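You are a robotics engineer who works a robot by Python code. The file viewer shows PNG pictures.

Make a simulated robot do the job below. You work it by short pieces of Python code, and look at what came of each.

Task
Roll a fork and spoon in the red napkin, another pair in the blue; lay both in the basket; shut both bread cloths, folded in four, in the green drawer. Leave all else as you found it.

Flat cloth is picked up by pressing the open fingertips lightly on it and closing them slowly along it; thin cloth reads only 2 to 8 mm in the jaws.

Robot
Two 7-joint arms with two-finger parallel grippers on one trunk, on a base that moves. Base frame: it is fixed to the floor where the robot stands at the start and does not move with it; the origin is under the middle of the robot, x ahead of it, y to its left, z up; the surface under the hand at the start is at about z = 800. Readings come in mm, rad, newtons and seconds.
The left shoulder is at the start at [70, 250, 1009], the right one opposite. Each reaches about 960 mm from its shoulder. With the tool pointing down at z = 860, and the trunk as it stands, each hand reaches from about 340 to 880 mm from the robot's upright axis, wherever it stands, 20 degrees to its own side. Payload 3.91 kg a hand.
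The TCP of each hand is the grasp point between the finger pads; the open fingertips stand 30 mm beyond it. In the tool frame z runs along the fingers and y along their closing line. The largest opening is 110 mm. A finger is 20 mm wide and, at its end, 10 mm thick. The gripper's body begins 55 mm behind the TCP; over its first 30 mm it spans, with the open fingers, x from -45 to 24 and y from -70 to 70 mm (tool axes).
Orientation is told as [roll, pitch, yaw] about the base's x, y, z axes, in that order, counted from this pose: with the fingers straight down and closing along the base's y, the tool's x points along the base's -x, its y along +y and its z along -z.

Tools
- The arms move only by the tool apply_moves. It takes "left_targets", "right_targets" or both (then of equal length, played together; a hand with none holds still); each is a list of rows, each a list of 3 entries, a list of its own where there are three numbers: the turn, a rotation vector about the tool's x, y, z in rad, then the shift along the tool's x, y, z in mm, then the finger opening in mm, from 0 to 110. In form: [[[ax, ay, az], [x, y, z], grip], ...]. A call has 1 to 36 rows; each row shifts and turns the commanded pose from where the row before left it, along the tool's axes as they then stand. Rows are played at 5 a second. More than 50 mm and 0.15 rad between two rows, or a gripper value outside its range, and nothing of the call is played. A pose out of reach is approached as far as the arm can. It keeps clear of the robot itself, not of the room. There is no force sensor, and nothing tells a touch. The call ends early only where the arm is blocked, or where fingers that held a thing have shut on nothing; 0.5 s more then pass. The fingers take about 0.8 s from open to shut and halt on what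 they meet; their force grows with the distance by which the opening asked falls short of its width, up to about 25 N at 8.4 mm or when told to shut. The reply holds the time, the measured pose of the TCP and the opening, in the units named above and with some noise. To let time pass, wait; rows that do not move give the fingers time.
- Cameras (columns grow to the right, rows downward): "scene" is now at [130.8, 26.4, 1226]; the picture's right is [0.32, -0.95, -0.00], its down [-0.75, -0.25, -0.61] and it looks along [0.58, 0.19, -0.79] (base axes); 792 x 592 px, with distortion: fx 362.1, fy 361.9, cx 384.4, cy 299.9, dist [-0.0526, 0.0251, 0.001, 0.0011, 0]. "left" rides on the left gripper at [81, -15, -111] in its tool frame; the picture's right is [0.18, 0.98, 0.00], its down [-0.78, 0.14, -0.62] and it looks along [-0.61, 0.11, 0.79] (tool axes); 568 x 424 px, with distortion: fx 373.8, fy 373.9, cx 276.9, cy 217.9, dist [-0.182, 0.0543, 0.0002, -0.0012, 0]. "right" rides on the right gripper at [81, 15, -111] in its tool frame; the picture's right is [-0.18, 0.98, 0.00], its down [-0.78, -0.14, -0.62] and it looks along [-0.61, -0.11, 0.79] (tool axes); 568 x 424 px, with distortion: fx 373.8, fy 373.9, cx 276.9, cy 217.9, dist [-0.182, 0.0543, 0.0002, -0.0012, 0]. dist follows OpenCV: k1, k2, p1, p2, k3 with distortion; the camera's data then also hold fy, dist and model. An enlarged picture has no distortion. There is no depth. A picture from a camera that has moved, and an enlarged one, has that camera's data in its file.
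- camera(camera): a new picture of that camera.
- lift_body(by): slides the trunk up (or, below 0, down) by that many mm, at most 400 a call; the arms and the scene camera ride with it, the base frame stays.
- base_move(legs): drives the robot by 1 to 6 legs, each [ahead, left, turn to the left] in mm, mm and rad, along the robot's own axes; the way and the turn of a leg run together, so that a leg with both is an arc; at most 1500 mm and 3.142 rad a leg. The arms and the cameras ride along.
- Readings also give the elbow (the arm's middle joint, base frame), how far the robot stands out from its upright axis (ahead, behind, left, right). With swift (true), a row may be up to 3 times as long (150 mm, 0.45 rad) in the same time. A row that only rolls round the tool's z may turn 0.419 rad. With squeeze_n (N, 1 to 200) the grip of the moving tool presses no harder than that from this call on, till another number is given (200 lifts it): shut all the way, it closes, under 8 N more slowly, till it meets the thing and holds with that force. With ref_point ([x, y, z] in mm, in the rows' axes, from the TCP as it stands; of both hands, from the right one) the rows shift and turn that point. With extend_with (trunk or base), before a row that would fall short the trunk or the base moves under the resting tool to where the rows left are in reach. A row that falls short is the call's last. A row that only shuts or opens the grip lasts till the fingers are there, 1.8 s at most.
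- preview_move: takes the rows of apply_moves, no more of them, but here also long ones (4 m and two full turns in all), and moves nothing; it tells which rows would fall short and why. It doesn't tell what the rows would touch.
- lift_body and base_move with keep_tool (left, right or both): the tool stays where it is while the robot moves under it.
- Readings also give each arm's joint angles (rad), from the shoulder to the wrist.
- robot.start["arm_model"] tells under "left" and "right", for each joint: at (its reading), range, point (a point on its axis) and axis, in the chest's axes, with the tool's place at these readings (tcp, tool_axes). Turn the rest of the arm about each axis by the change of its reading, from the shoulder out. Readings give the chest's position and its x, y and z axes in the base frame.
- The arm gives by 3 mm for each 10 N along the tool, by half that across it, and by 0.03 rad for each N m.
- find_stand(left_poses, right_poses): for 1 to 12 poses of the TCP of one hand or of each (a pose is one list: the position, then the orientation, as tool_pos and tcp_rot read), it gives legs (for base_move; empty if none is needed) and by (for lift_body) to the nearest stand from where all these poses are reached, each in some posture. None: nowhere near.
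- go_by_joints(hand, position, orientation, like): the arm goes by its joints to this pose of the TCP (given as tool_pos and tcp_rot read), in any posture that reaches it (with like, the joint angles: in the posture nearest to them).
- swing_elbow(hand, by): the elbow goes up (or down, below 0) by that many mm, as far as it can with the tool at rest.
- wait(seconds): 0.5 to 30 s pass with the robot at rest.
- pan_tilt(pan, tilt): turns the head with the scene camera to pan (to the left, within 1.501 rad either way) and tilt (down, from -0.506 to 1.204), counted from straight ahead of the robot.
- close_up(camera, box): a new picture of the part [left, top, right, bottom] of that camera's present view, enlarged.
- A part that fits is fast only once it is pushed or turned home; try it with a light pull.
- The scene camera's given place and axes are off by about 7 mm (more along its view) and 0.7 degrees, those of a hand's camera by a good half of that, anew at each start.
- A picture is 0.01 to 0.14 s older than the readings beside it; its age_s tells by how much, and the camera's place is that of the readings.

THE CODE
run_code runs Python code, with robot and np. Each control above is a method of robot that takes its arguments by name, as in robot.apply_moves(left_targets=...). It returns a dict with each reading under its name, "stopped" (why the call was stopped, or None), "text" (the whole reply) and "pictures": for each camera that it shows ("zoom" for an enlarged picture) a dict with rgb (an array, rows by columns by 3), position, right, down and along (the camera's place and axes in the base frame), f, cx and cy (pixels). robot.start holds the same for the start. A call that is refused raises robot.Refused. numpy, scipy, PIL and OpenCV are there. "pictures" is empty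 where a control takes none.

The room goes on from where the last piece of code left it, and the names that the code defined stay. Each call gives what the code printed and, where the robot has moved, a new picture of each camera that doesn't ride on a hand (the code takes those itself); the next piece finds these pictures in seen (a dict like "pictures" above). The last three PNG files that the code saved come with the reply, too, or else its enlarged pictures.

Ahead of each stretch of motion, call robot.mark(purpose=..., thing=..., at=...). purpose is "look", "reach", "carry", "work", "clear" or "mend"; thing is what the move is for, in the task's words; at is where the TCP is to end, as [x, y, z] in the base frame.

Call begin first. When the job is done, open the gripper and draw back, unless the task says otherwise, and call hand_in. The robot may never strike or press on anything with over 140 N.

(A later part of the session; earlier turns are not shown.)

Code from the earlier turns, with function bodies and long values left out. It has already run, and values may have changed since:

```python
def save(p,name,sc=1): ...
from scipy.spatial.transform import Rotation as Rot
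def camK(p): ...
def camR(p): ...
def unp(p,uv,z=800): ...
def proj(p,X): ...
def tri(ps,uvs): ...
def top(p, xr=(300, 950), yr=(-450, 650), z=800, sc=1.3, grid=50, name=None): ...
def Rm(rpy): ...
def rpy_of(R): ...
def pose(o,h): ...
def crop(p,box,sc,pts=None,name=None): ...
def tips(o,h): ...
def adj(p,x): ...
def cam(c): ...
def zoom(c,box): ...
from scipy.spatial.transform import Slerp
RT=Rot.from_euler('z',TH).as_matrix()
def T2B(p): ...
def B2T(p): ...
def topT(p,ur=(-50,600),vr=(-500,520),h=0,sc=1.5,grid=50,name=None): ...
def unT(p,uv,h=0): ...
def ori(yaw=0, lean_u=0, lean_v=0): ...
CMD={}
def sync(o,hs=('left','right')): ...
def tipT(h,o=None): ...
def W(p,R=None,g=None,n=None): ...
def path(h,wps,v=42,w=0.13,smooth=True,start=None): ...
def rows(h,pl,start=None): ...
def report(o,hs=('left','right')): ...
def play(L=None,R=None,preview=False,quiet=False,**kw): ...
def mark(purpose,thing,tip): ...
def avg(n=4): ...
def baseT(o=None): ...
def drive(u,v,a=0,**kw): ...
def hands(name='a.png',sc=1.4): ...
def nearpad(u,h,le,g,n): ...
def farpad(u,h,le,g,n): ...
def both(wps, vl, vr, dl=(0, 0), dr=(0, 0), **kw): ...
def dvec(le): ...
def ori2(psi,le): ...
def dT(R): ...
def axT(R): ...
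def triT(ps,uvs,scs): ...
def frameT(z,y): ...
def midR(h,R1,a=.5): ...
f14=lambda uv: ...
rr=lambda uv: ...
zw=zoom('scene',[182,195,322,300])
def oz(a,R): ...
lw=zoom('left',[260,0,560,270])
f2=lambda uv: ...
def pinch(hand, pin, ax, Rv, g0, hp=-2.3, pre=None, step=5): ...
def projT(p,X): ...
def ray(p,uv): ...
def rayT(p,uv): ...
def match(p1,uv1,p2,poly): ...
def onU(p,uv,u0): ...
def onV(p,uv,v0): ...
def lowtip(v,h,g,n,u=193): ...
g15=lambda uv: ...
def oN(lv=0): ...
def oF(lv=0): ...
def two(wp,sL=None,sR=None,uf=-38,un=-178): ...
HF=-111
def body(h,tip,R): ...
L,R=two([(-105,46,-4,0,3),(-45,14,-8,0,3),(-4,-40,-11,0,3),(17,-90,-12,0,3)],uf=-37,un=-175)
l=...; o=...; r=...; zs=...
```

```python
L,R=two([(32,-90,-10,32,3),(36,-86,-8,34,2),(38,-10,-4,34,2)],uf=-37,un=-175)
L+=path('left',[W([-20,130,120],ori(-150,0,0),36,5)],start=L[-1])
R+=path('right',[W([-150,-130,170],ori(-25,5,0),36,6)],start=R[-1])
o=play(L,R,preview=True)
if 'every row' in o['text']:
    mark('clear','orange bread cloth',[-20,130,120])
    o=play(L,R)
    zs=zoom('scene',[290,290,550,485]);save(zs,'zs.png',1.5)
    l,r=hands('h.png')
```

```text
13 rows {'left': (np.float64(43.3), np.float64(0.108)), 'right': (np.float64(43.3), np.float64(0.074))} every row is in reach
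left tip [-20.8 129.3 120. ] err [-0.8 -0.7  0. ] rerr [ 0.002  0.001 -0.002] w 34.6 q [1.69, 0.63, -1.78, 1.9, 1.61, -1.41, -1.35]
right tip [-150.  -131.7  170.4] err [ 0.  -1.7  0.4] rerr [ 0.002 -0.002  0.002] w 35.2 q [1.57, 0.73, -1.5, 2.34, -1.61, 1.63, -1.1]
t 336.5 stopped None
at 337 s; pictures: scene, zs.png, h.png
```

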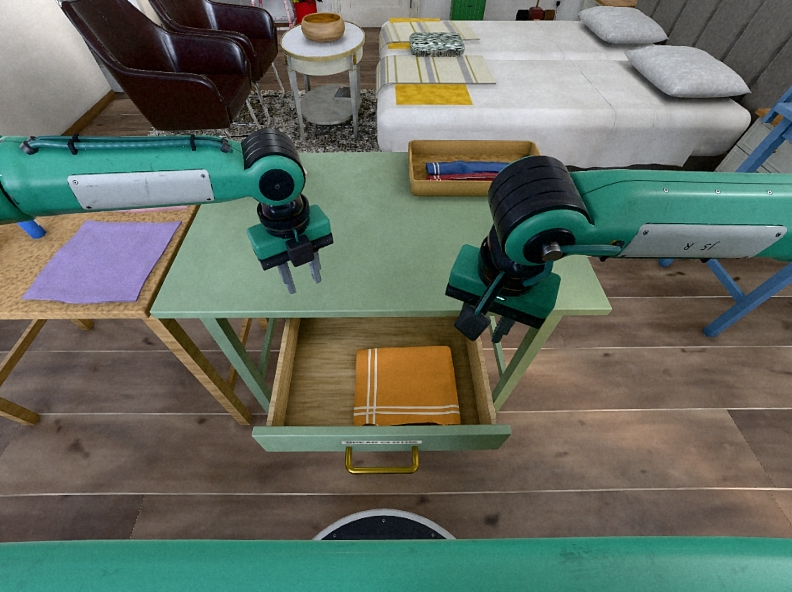

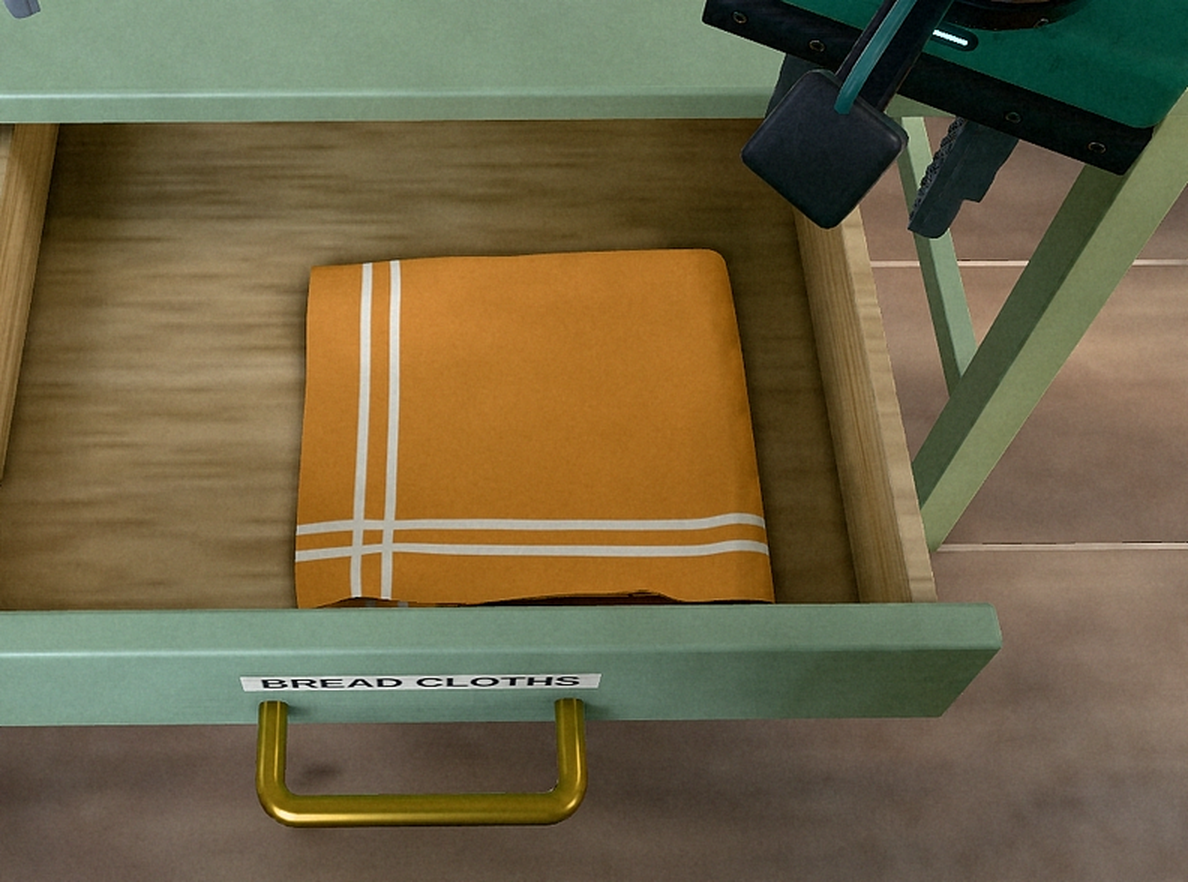

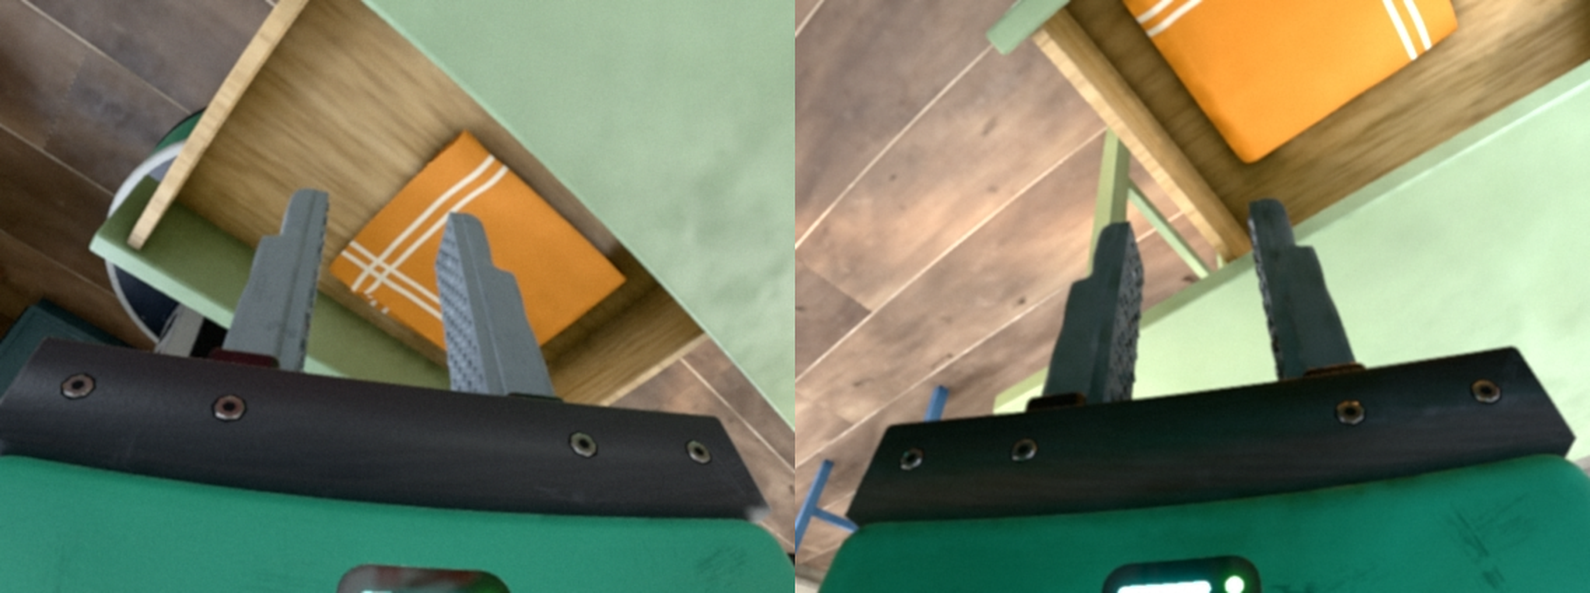

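```python
print(B2T(zw['position']),B2T(lw['position']))
for n,a,b in [('N',(652,671),(238,338)),('s1 rising',(643,622),(224,385)),('s2 rising',(632,583),(245,408)),('R cross1',(988,390),(478,712)),('R cross2',(1040,388),(470,748))]:
    print(n,triT([zw,lw],[a,b],[1.5,2]))
for uv in [(652,671),(750,646),(800,631),(900,595)]: print('bottom on table',uv,unT(zw,g15(uv),1).round(1))
print('lw N at h',[unT(lw,f2((238,338)),h).round(1).tolist() for h in (1,10,20)])
zw2=zoom('scene',[195,135,320,229]);save(zw2,'zw.png',1.5)
```

```text
[-148.93624915   43.33233682  586.36309573] [366.09725179 397.03420839 232.42517717]
N (array([386.2, 322. ,  -1.1]), array([3.1, 3.1]))
s1 rising (array([383.5, 318.2,  20.4]), array([2.6, 2.6]))
s2 rising (array([387.4, 318.7,  31.4]), array([3., 3.]))
R cross1 (array([468. , 241.8,  23.4]), array([1.6, 1.6]))
R cross2 (array([470.8, 228. ,  21.9]), array([1.8, 1.8]))
bottom on table (652, 671) [381.4 322.7   1. ]
bottom on table (750, 646) [390.4 298.5   1. ]
bottom on table (800, 631) [395.9 286.2   1. ]
bottom on table (900, 595) [409.2 261.6   1. ]
lw N at h [[388.1, 320.3, 1.0], [387.3, 323.3, 10.0], [386.3, 326.6, 20.0]]
at 337 s; pictures: zw.png
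```

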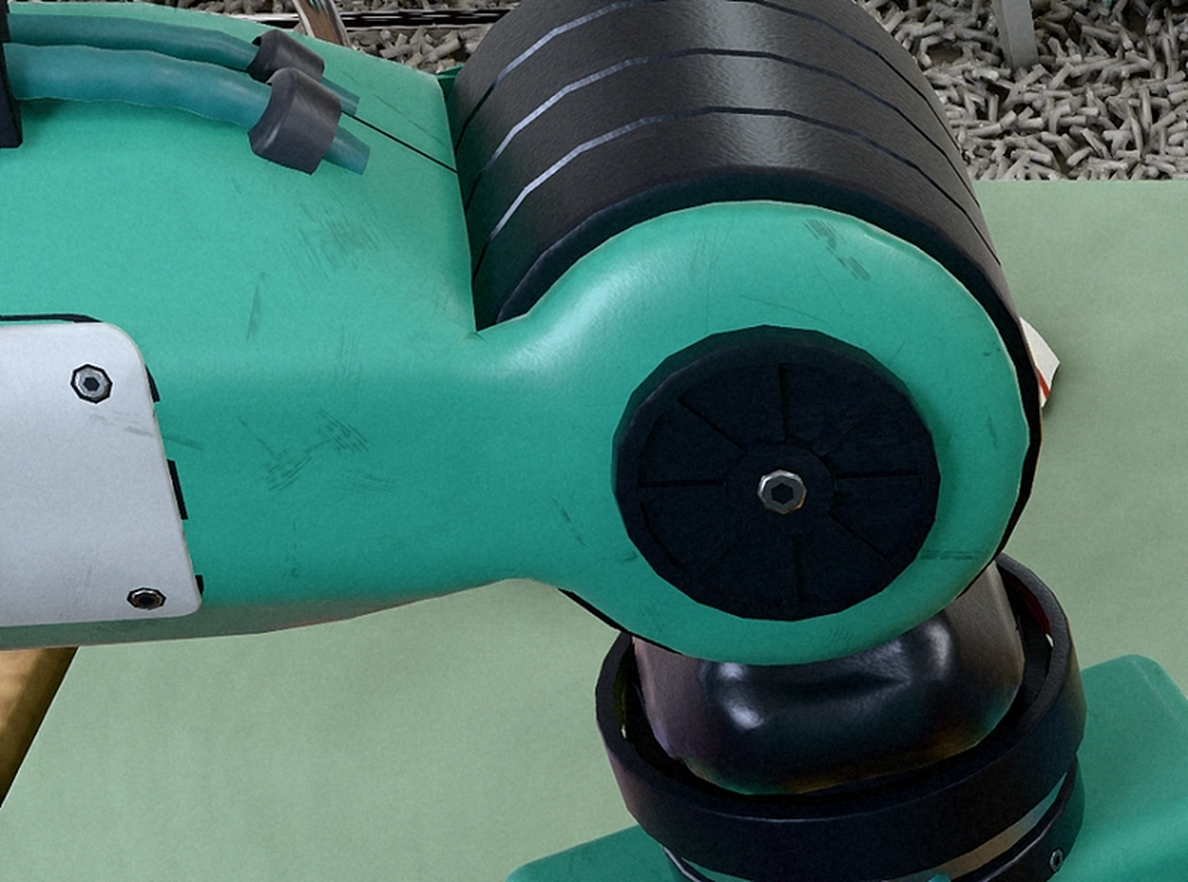

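```python
mark('reach','white bread cloth',[146,190,120])
o=drive(-390,55)
fN=np.array([.37*np.sin(np.radians(54)),-.93*np.sin(np.radians(54)),-np.cos(np.radians(54))])
RN=frameT(fN,[.93,.37,0])
GN=np.array([388,320.5,0])+np.array([.37,-.93,0])*20+[0,0,12]
print(GN,body('left',GN,RN))
L=path('left',[W([290,330,110],midR('left',RN,.7),30,8),W(GN-75*fN,RN,26,5)])
o=play(L+path('left',[W(GN,RN,26,3)],start=L[-1]),None,preview=True)
if 'every row' in o['text']:
    mark('reach','white bread cloth',GN)
    o=play(L,None)
    lz=zoom('left',[140,0,470,247]);save(lz,'lz.png',2)
    s=cam('scene');save(s,'s.png',1.5)
```

```text
leg [1.66118e+02 5.23230e+01 2.00000e-03] -> [-3.94176e+02  5.67010e+01 -3.00000e-03] None
left tip [146.2 182.3 119.9] err [0. 0. 0.] rerr [0. 0. 0.] w 34.6 q [1.69, 0.63, -1.78, 1.9, 1.61, -1.41, -1.36]
right tip [ 17.7 -78.9 169.7] err [0. 0. 0.] rerr [0. 0. 0.] w 35.2 q [1.57, 0.73, -1.5, 2.34, -1.61, 1.63, -1.1]
t 338.5 stopped None
[395.4 301.9  12. ] {'lens': [322.0, 447.0, 29.0], 'rail+24+70': [430.0, 405.0, 43.0], 'rail+24-70': [300.0, 353.0, 43.0], 'rail-24+70': [440.0, 379.0, 81.0], 'rail-24-70': [310.0, 327.0, 81.0], 'box': [380.0, 340.0, 101.0]}
16 rows {'left': (np.float64(34.2), np.float64(0.145))} every row is in reach
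left tip [372.7 359.   56.7] err [-0.2  0.7  0.6] rerr [-0.003 -0.001 -0.004] w 25.6 q [1.24, 0.83, -1.47, 1.05, 2.41, -0.95, -1.41]
t 341.7 stopped None
at 342 s; pictures: scene, lz.png, s.png
```

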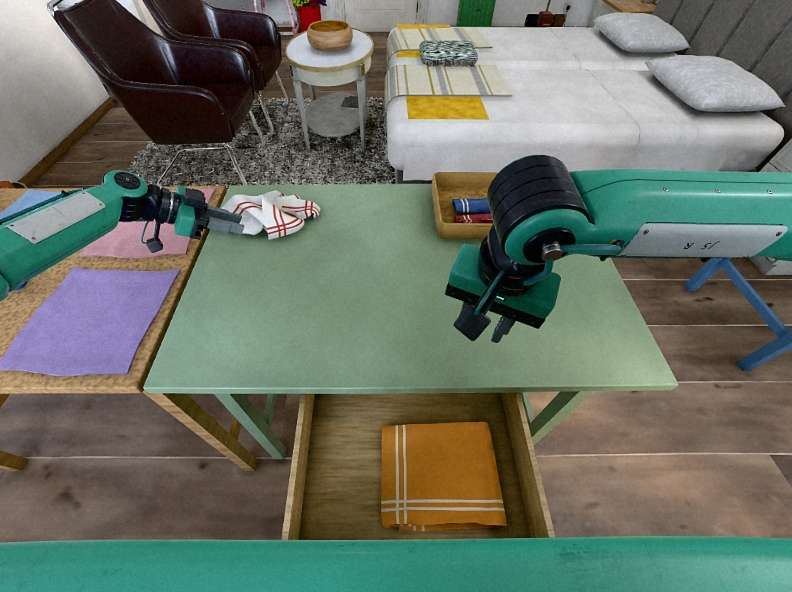

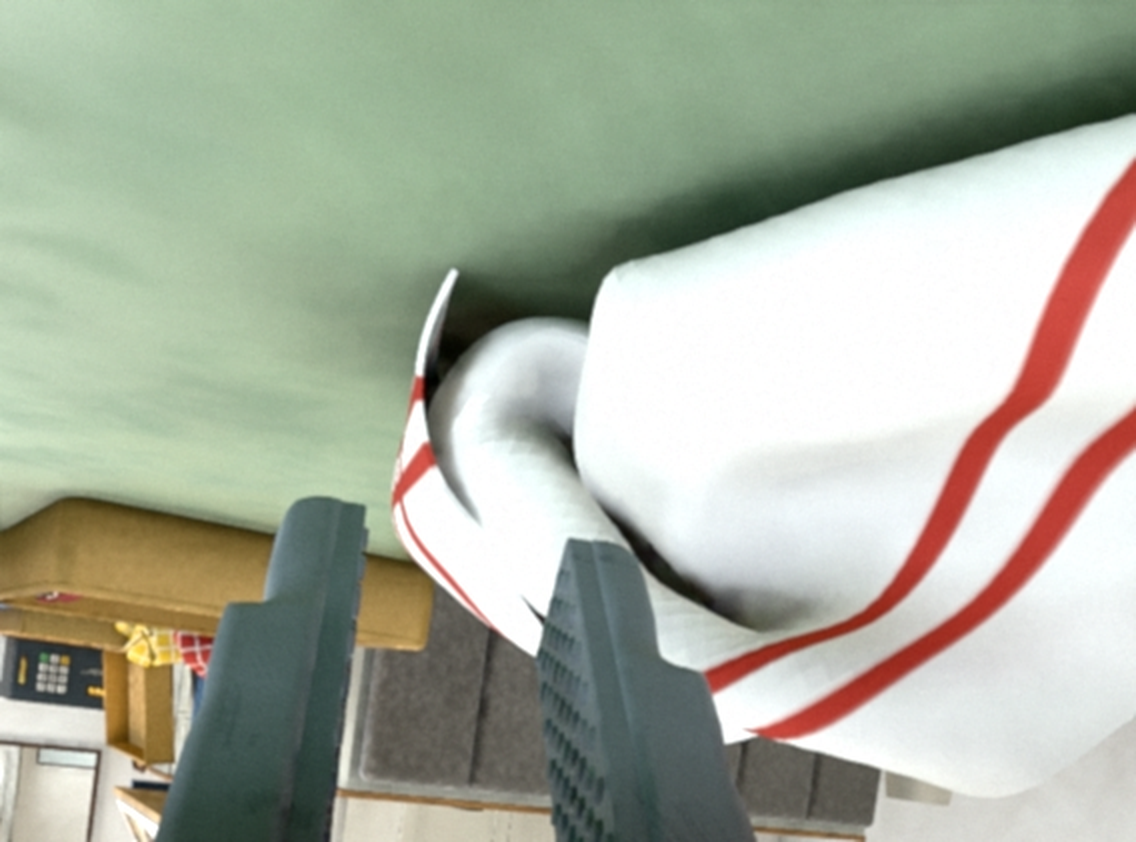

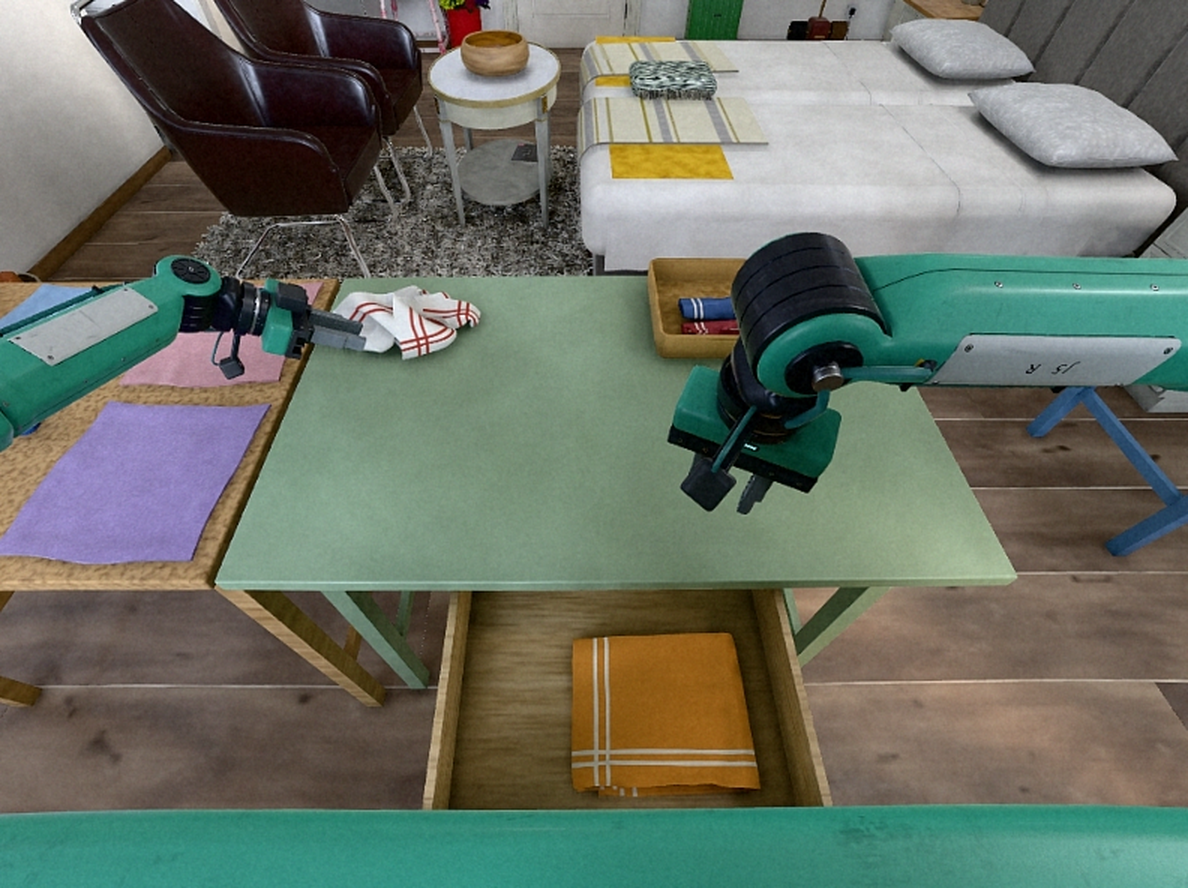

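```python
print('N',unT(lz,f2((455,270)),1).round(1),triT([lz,lw],[(455,270),(238,338)],[2,2]))
print('s1',triT([lz,lw],[(418,388),(224,385)],[2,2]),'s2',triT([lz,lw],[(428,455),(245,408)],[2,2]))
roll=np.array([(260,408),(275,380),(300,352),(345,328)])/2
for uv in [(432,410),(450,370),(490,333),(540,317),(585,322)]: print('roll',uv,match(lz,f2(uv),lw,roll))
print('bulge',match(lz,f2((610,270)),lw,np.array([(355,345),(330,280),(315,190),(345,100)])/2))
print(projT(lz,[[388,320.5,1]])*2)
```

```text
N [383.2 322.4   1. ] (array([386.7, 318.9,  -0.8]), array([1.8, 1.8]))
s1 (array([384.1, 315.2,  19.3]), array([1.4, 1.4])) s2 (array([388.2, 315.1,  30.1]), array([1.7, 1.7]))
roll (432, 410) []
roll (450, 370) []
roll (490, 333) [([397.0, 310.0, 5.0], 0.2)]
roll (540, 317) [([402.0, 319.0, 3.0], 0.3)]
roll (585, 322) [([408.0, 325.0, 3.0], 0.4)]
bulge [([405.0, 335.0, -2.0], 2.3)]
[[474.11509498 281.08921682]]
at 342 s; pictures: none, as the robot has not moved
```

```python
m=np.array([.93,.37,0]);m/=np.linalg.norm(m);t=np.array([m[1],-m[0],0])
N=np.array([383.2,322.4,0]);up=np.array([0,0,1.])
Gc=N+19*t+m*(2.2-13)+9.5*up
L=path('left',[W(Gc-34*t+2*up,RN,26,3),W(Gc,RN,26,4)],smooth=False)
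mark('reach','white bread cloth',Gc)
o=play(L,None)
lz=zoom('left',[170,60,420,247]);save(lz,'lz.png',2)
zs=zoom('scene',[225,175,335,257]);save(zs,'zs.png',1.5)
```

```text
left tip [380.1 300.    9.8] err [-0.1 -0.8  0.3] rerr [-0.    -0.002 -0.003] w 25.6 q [1.18, 0.73, -1.47, 1.02, 2.39, -0.85, -1.41]
t 343.6 stopped None
at 344 s; pictures: scene, lz.png, zs.png
```

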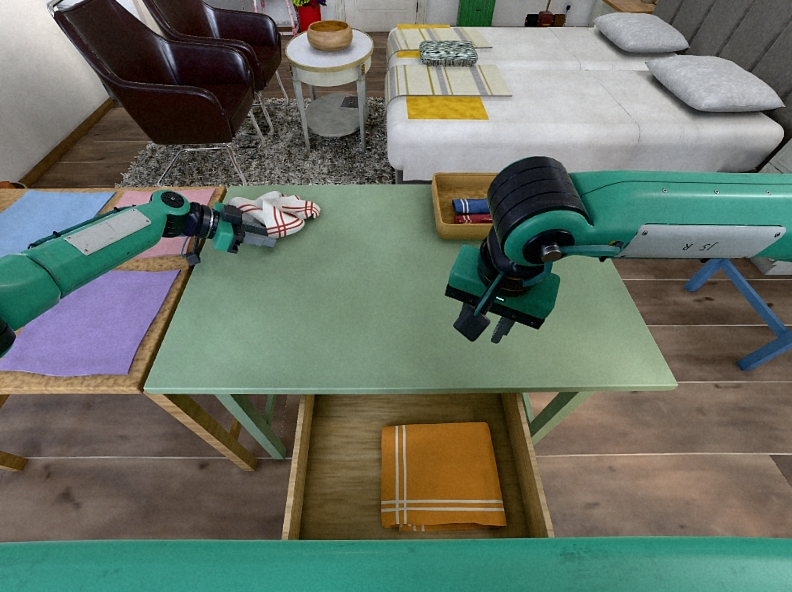

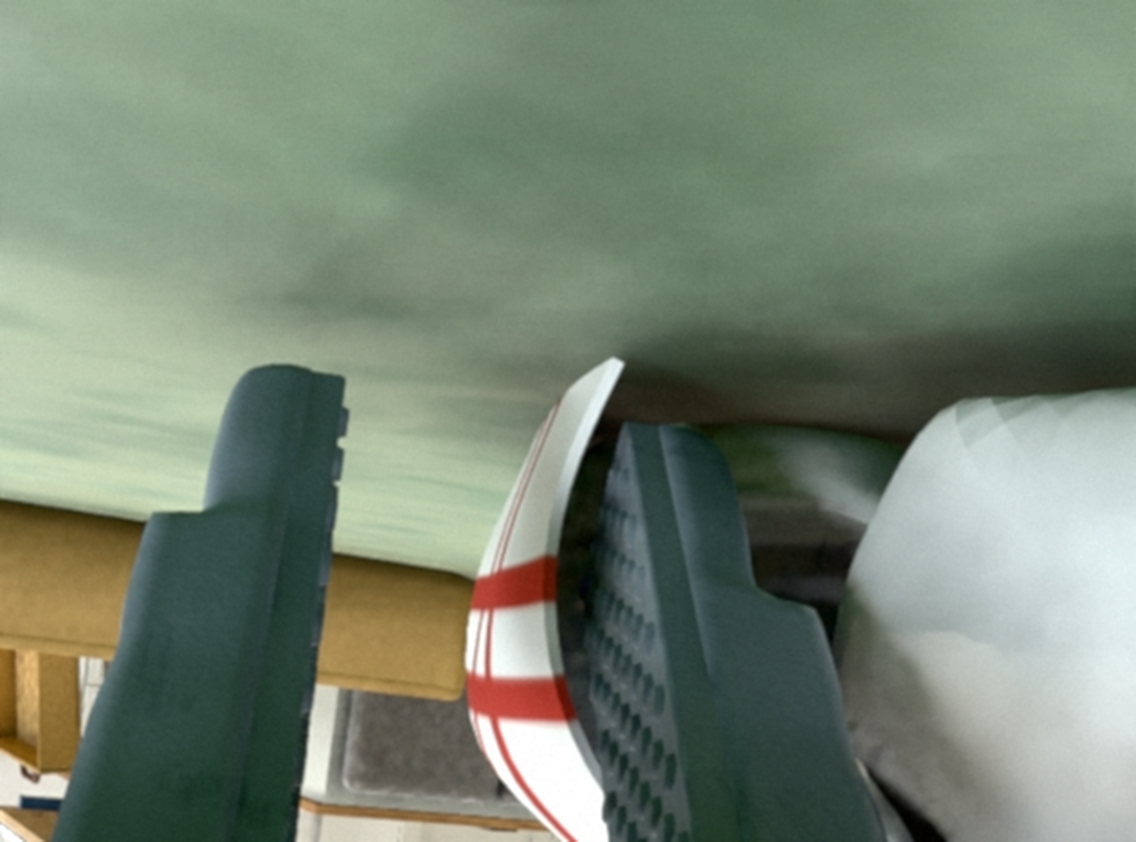

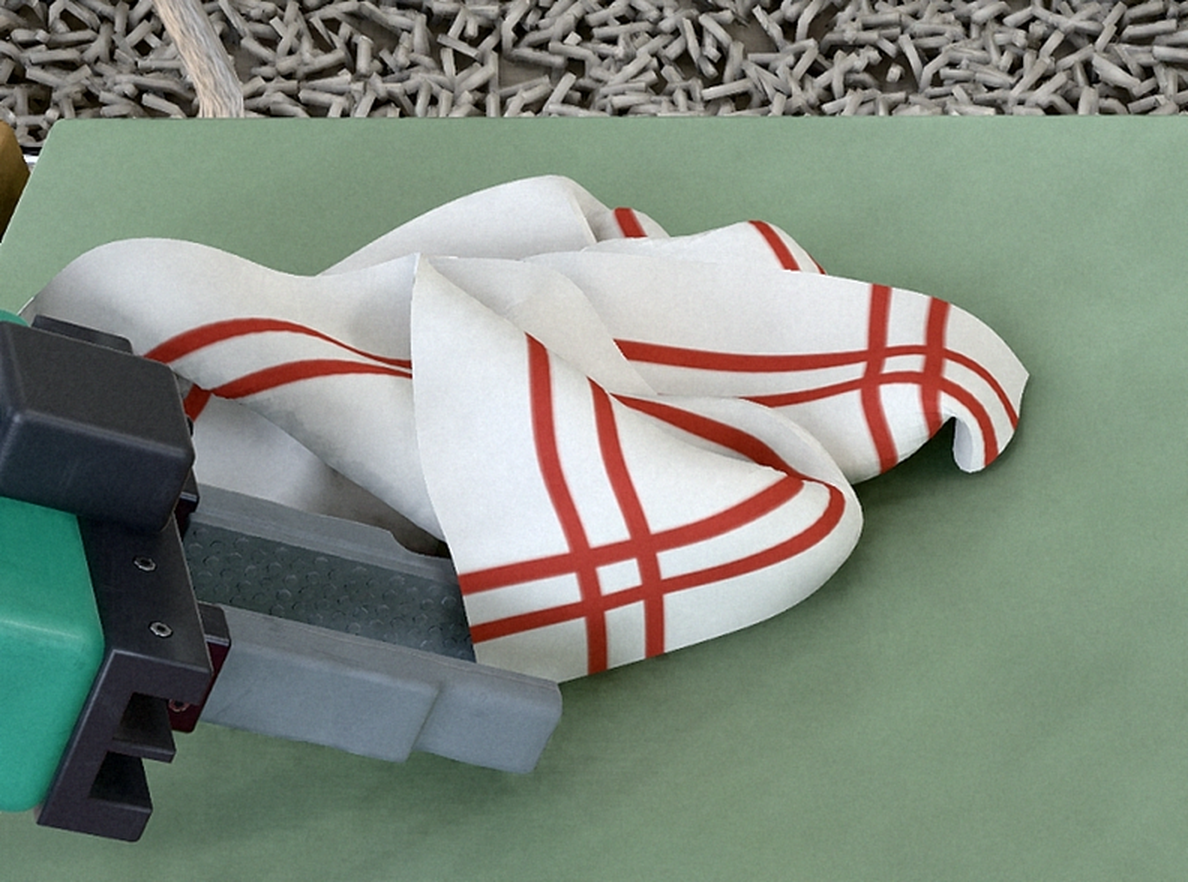

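```python
L0=path('left',[W(Gc+8*m,None,6,2),W(Gc+9*m,None,0,1),W(None,None,0,1)],smooth=False)
Rt=ori(-180,30,8)
L=path('left',[W([380,280,130],None,0,4),W([320,210,340],Slerp([0,1],Rot.from_matrix(np.array([RN,Rt])))(.55).as_matrix(),0,10),W([250,140,495],Rt,0,9)],start=L0[-1])
R=path('right',[W([200,-130,230],ori(-90,0,55),44,len(L))])
o=play(L0+L,[CMD['right']]*len(L0)+R,preview=True)
if 'every row' in o['text']:
    o=play(L0,None)
    mark('carry','white bread cloth',[250,140,495])
    o=play(L,R)
    o=robot.wait(seconds=1.5)
    s=cam('scene');save(s,'s.png',1.5)
    l,r=hands('h.png')
```

```text
27 rows {'left': (np.float64(33.0), np.float64(0.127)), 'right': (np.float64(9.7), np.float64(0.065))} every row is in reach
left tip [388.7 303.6  10.4] err [ 0.1 -0.5  0.9] rerr [-0.003 -0.    -0.003] w 1.9 q [1.18, 0.7, -1.46, 0.97, 2.4, -0.88, -1.42]
t 345.0 stopped None
left tip [248.1 139.7 495.6] err [-1.9 -0.3  0.6] rerr [-0.001  0.002 -0.003] w 1.9 q [2.26, 0.38, -1.68, 1.51, 1.66, -1.66, -2.03]
right tip [ 198.2 -129.7  230.9] err [-1.8  0.3  0.9] rerr [0.001 0.001 0.003] w 44.2 q [1.3, 1.01, -1.23, 1.73, -0.91, 1.12, -1.03]
t 350.7 stopped None
at 353 s; pictures: scene, s.png, h.png
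```

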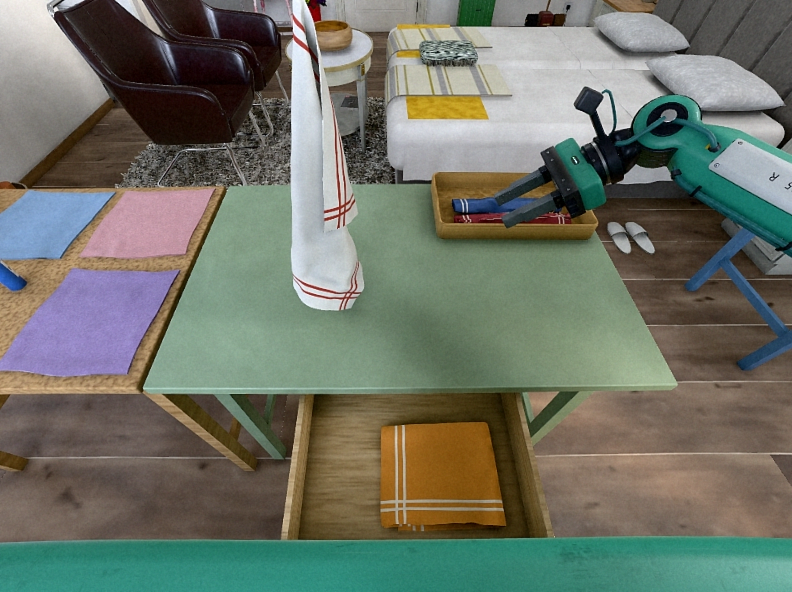

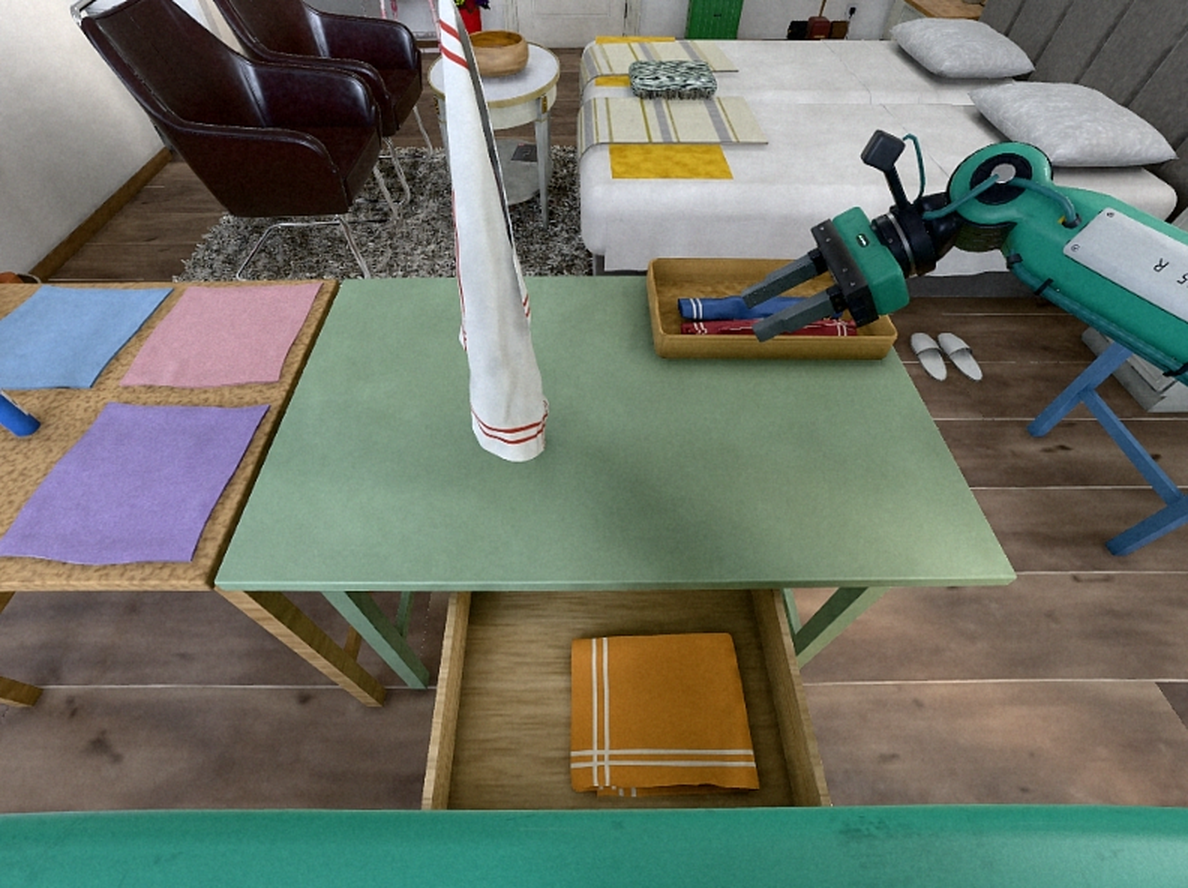

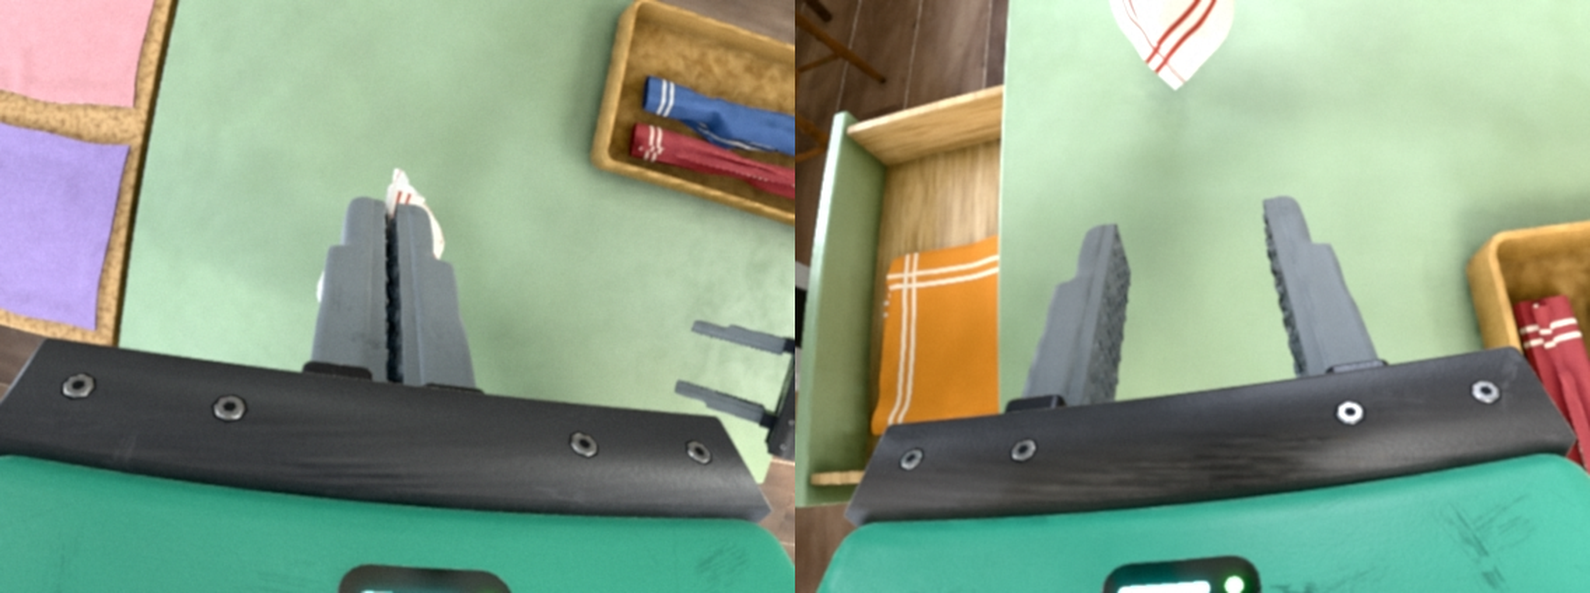

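```python
import time
z1=zoom('scene',[220,120,480,330]);time.sleep(1.0);z2=zoom('scene',[220,120,480,330])
save(np.hstack([z1['rgb'][:,100:600],z2['rgb'][:,100:600]]),'z.png',1.5)
```

```text
at 357 s; pictures: z.png
```

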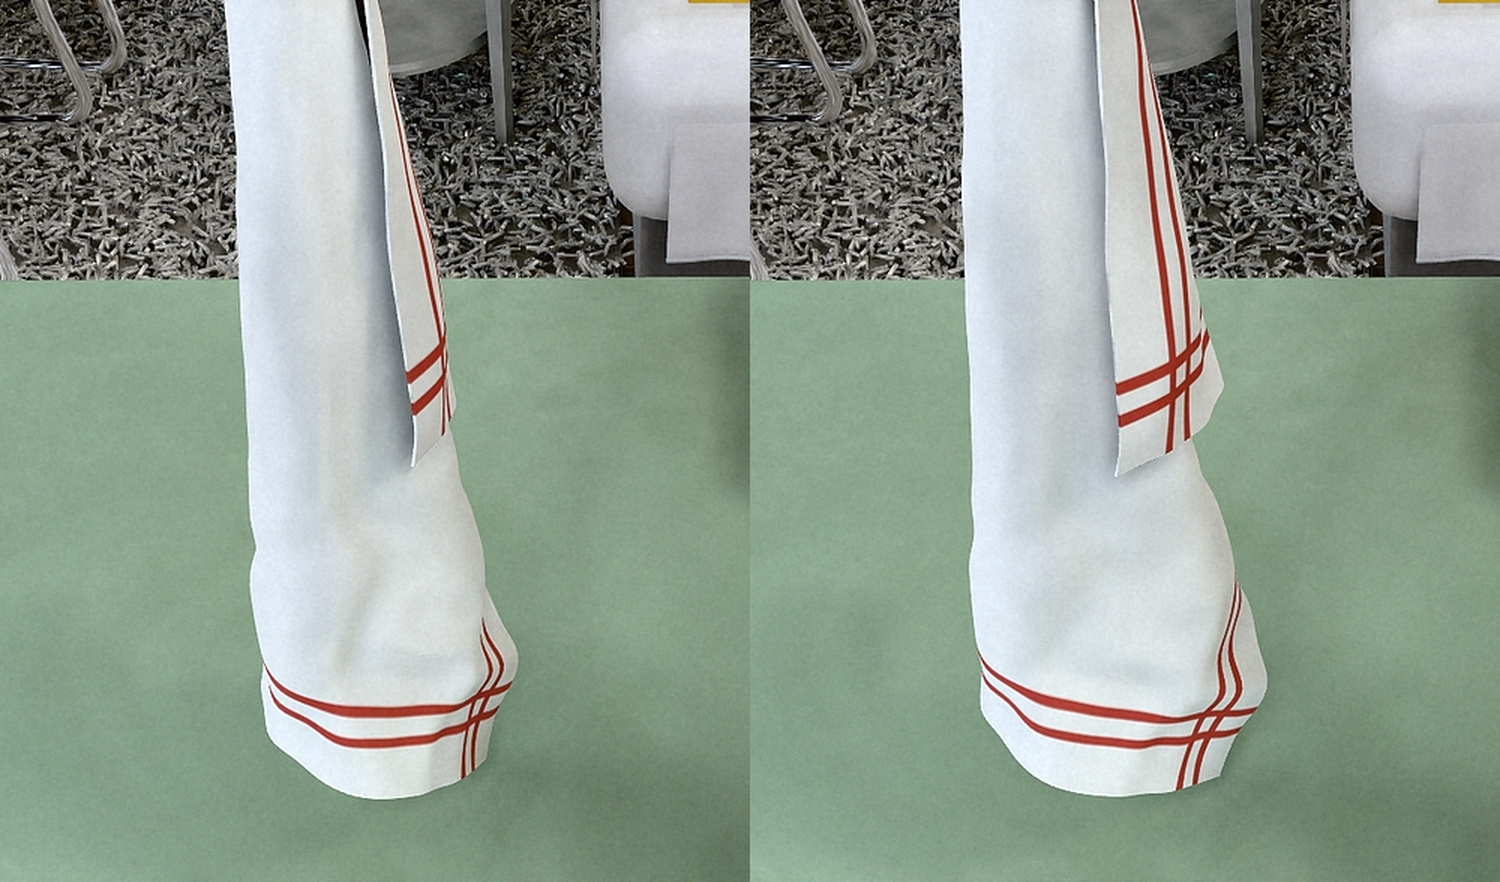

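```python
Rq=oz(15,ori(0,68))
R=path('right',[W([115,60,190],Rq,40,14)])
L=path('left',[W([250,140,472],None,0,6)])
o=play(L,R,preview=True)
if 'every row' in o['text']:
    mark('reach','white bread cloth',[115,60,190])
    o=play(L,R)
    zs=zoom('scene',[270,170,430,290]);save(zs,'zs.png',1.5)
    r=cam('right');save(r,'r.png',2)
```

```text
14 rows {'left': (np.float64(3.8), np.float64(0.0)), 'right': (np.float64(17.9), np.float64(0.182))} every row is in reach
Traceback (most recent call last):
  File "code158", line 7, in <module>
    o=play(L,R)
  File "code9", line 64, in play
    o=robot.apply_moves(**{h+'_targets':rows(h,pls[h][i:i+36]) for h in pls},**kw)
Refused: row 1 steps farther than a row can; nothing moved
at 357 s; pictures: scene
```

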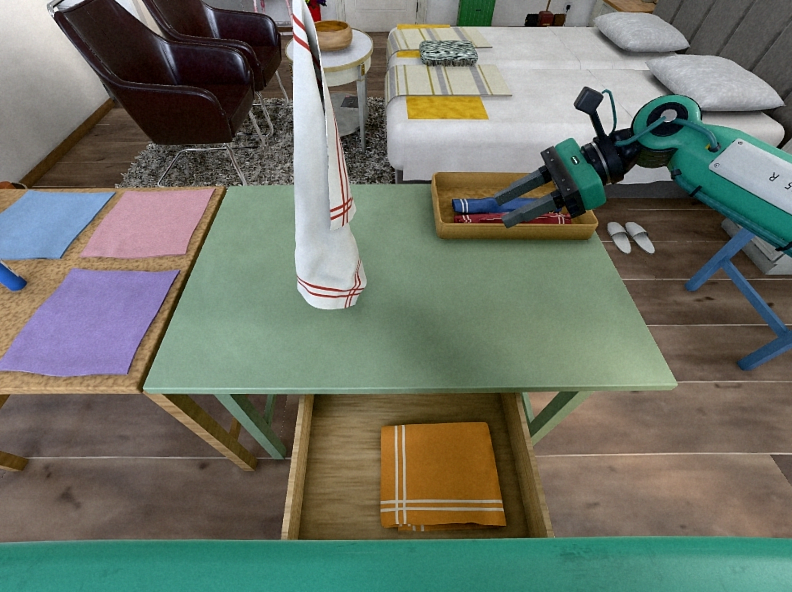

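```python
Rq=oz(15,ori(-180,68))
R=path('right',[W([125,70,185],Rq,40,11)])
o=play(L,R,preview=True)
if 'every row' in o['text']:
    mark('reach','white bread cloth',[125,70,185])
    o=play(L,R)
    zs=zoom('scene',[270,170,430,290]);save(zs,'zs.png',1.5)
    r=cam('right');save(r,'r.png',2)
```

```text
11 rows {'left': (np.float64(3.8), np.float64(0.0)), 'right': (np.float64(23.0), np.float64(0.121))} right hand would fall short: row 9, 10, 11 (row 9: joint 5 at its end (1 is at the shoulder); short by 16.0 mm and 0.087 rad; another posture of the arm reaches the last pose; with extend_with the robot looks for a place from which the rows are in reach)
at 357 s; pictures: scene
```

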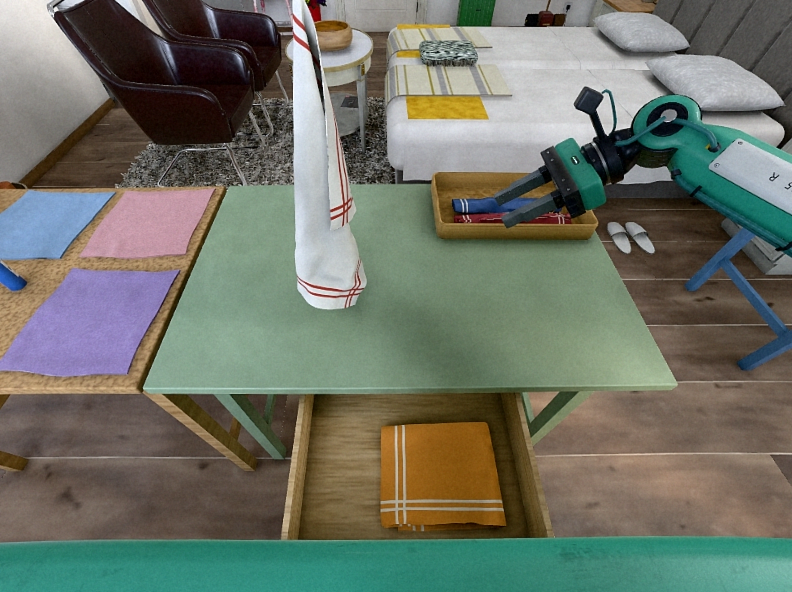

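```python
for hd,le in [(15,55),(15,45),(30,55),(40,60),(30,48)]:
    Rq=oz(hd,ori(-180,le));fq=dT(Rq)
    G=np.array([225,120,150.])
    R=path('right',[W(G-90*fq,Rq,40,11),W(G,Rq,36,3)])
    print(hd,le,end=' ');o=play(L,R,preview=True)
```

```text
15 55 14 rows {'left': (np.float64(3.8), np.float64(0.0)), 'right': (np.float64(38.4), np.float64(0.119))} every row is in reach
15 45 14 rows {'left': (np.float64(3.8), np.float64(0.0)), 'right': (np.float64(38.6), np.float64(0.12))} every row is in reach
30 55 14 rows {'left': (np.float64(3.8), np.float64(0.0)), 'right': (np.float64(37.2), np.float64(0.095))} every row is in reach
40 60 14 rows {'left': (np.float64(3.8), np.float64(0.0)), 'right': (np.float64(36.1), np.float64(0.08))} every row is in reach
30 48 14 rows {'left': (np.float64(3.8), np.float64(0.0)), 'right': (np.float64(37.5), np.float64(0.096))} every row is in reach
at 357 s; pictures: scene
```

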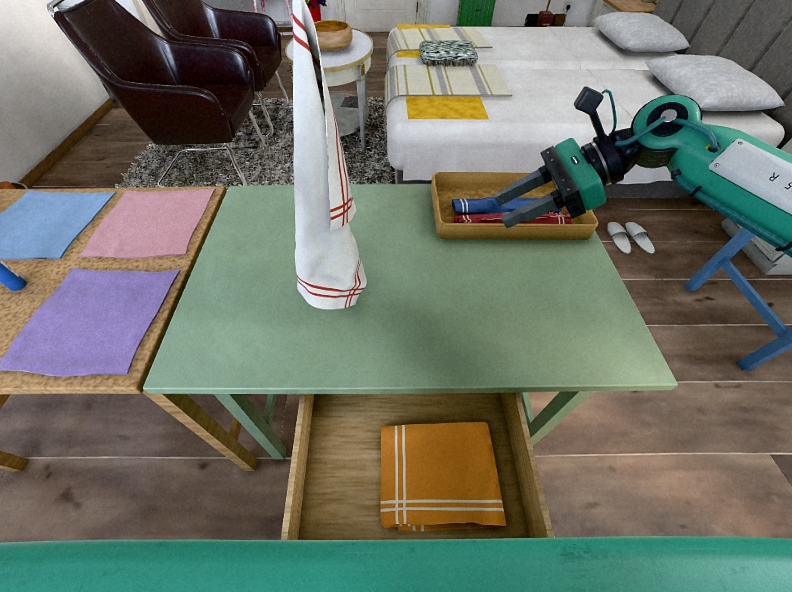

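```python
Rq=oz(15,ori(-180,55));fq=dT(Rq)
R=path('right',[W(np.array([215,115,150.])-85*fq,Rq,40,11)])
L=path('left',[W([250,140,490],oz(18,Rt),0,4),W([250,140,470],None,0,5)])
o=play(L,R,preview=True)
if 'every row' in o['text']:
    mark('reach','white bread cloth',[215,115,150])
    o=play(L,R)
    time.sleep(1)
    zs=zoom('scene',[270,170,430,290]);save(zs,'zs.png',1.5)
    r=cam('right');save(r,'r.png',2)
```

```text
11 rows {'left': (np.float64(5.3), np.float64(0.079)), 'right': (np.float64(24.3), np.float64(0.119))} every row is in reach
left tip [248.5 141.4 470.9] err [-1.5  1.4  0.9] rerr [-0.003 -0.002 -0.005] w 1.9 q [2.25, 0.31, -1.74, 1.47, 1.66, -1.75, -1.73]
right tip [146.9  98.  198.2] err [-0.8  1.  -0.5] rerr [ 0.002  0.003 -0.001] w 41.0 q [1.33, 0.33, -1.48, 2.2, -2.72, 1.67, 1.46]
t 360.4 stopped None
at 361 s; pictures: scene, zs.png, r.png
```

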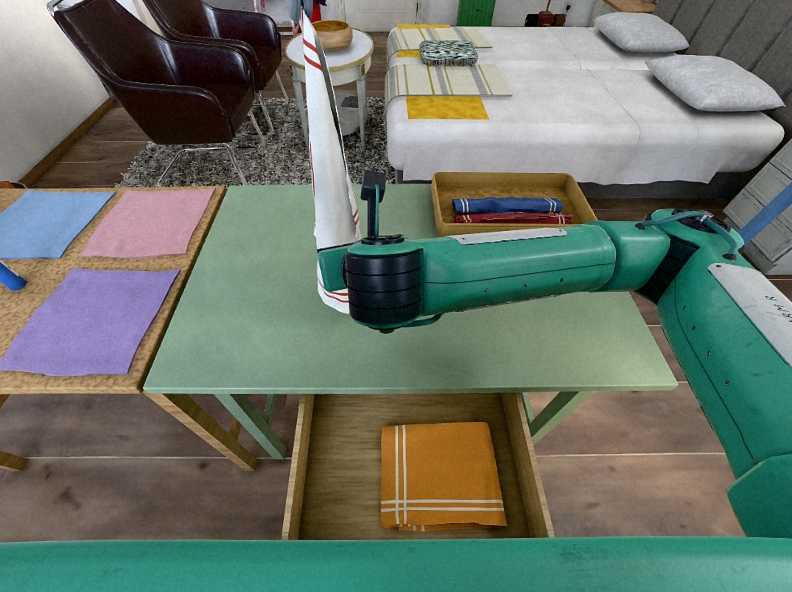

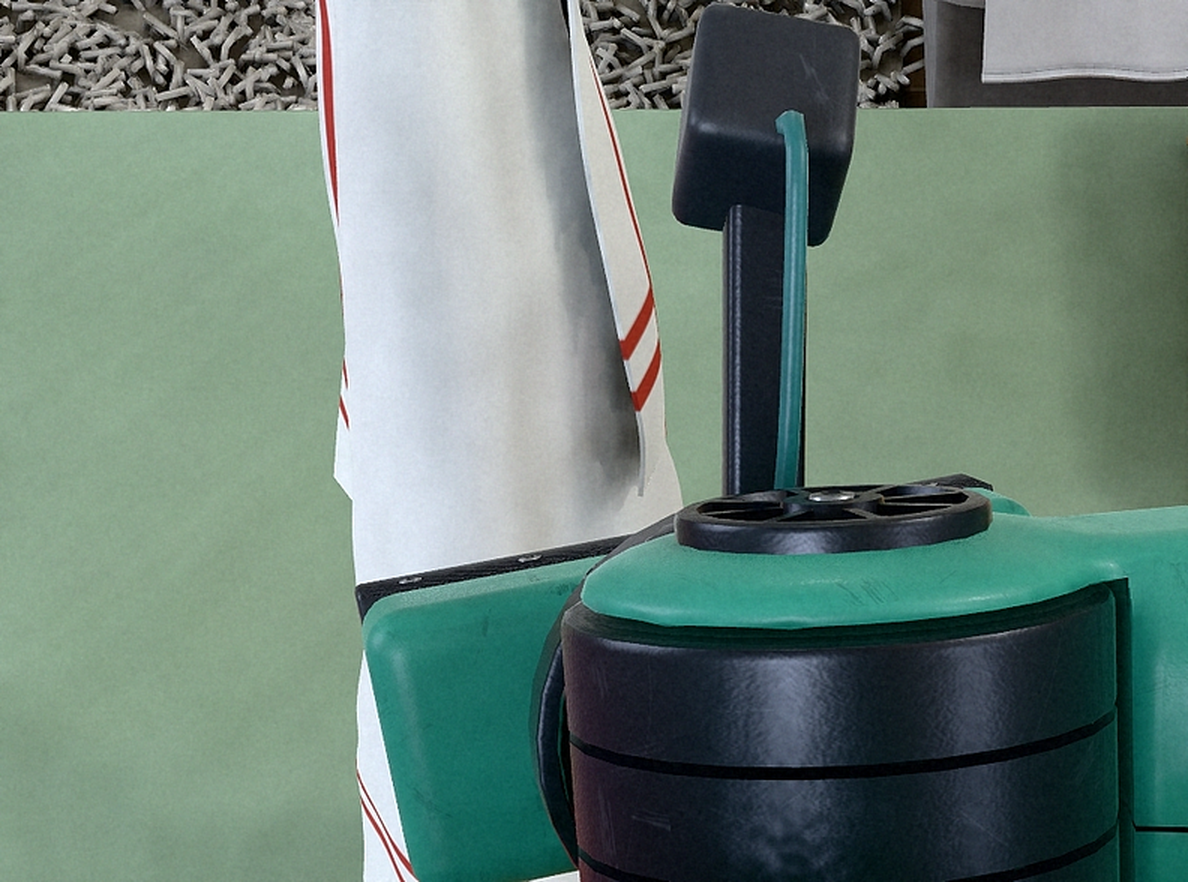

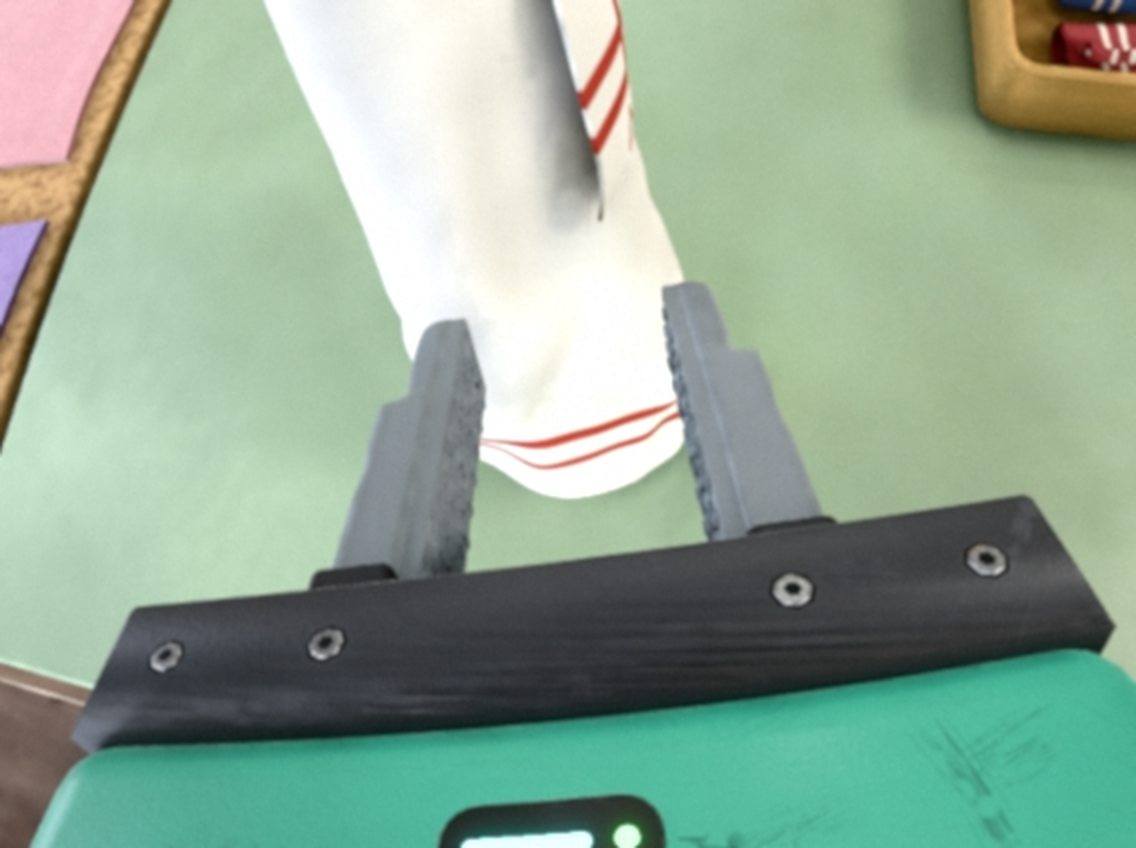

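```python
zs=zoom('scene',[325,195,385,250]);rz=zoom('right',[240,0,380,130])
time.sleep(.7);zs2=zoom('scene',[325,195,385,250])
print(np.abs(zs2['rgb'].astype(int)-zs['rgb']).mean())
save(zs2,'zs.png',1.5);rz=zoom('right',[240,0,380,130]);save(rz,'rz.png',2);zs=zs2
```

```text
2.722305252067157
at 361 s; pictures: zs.png, rz.png
```

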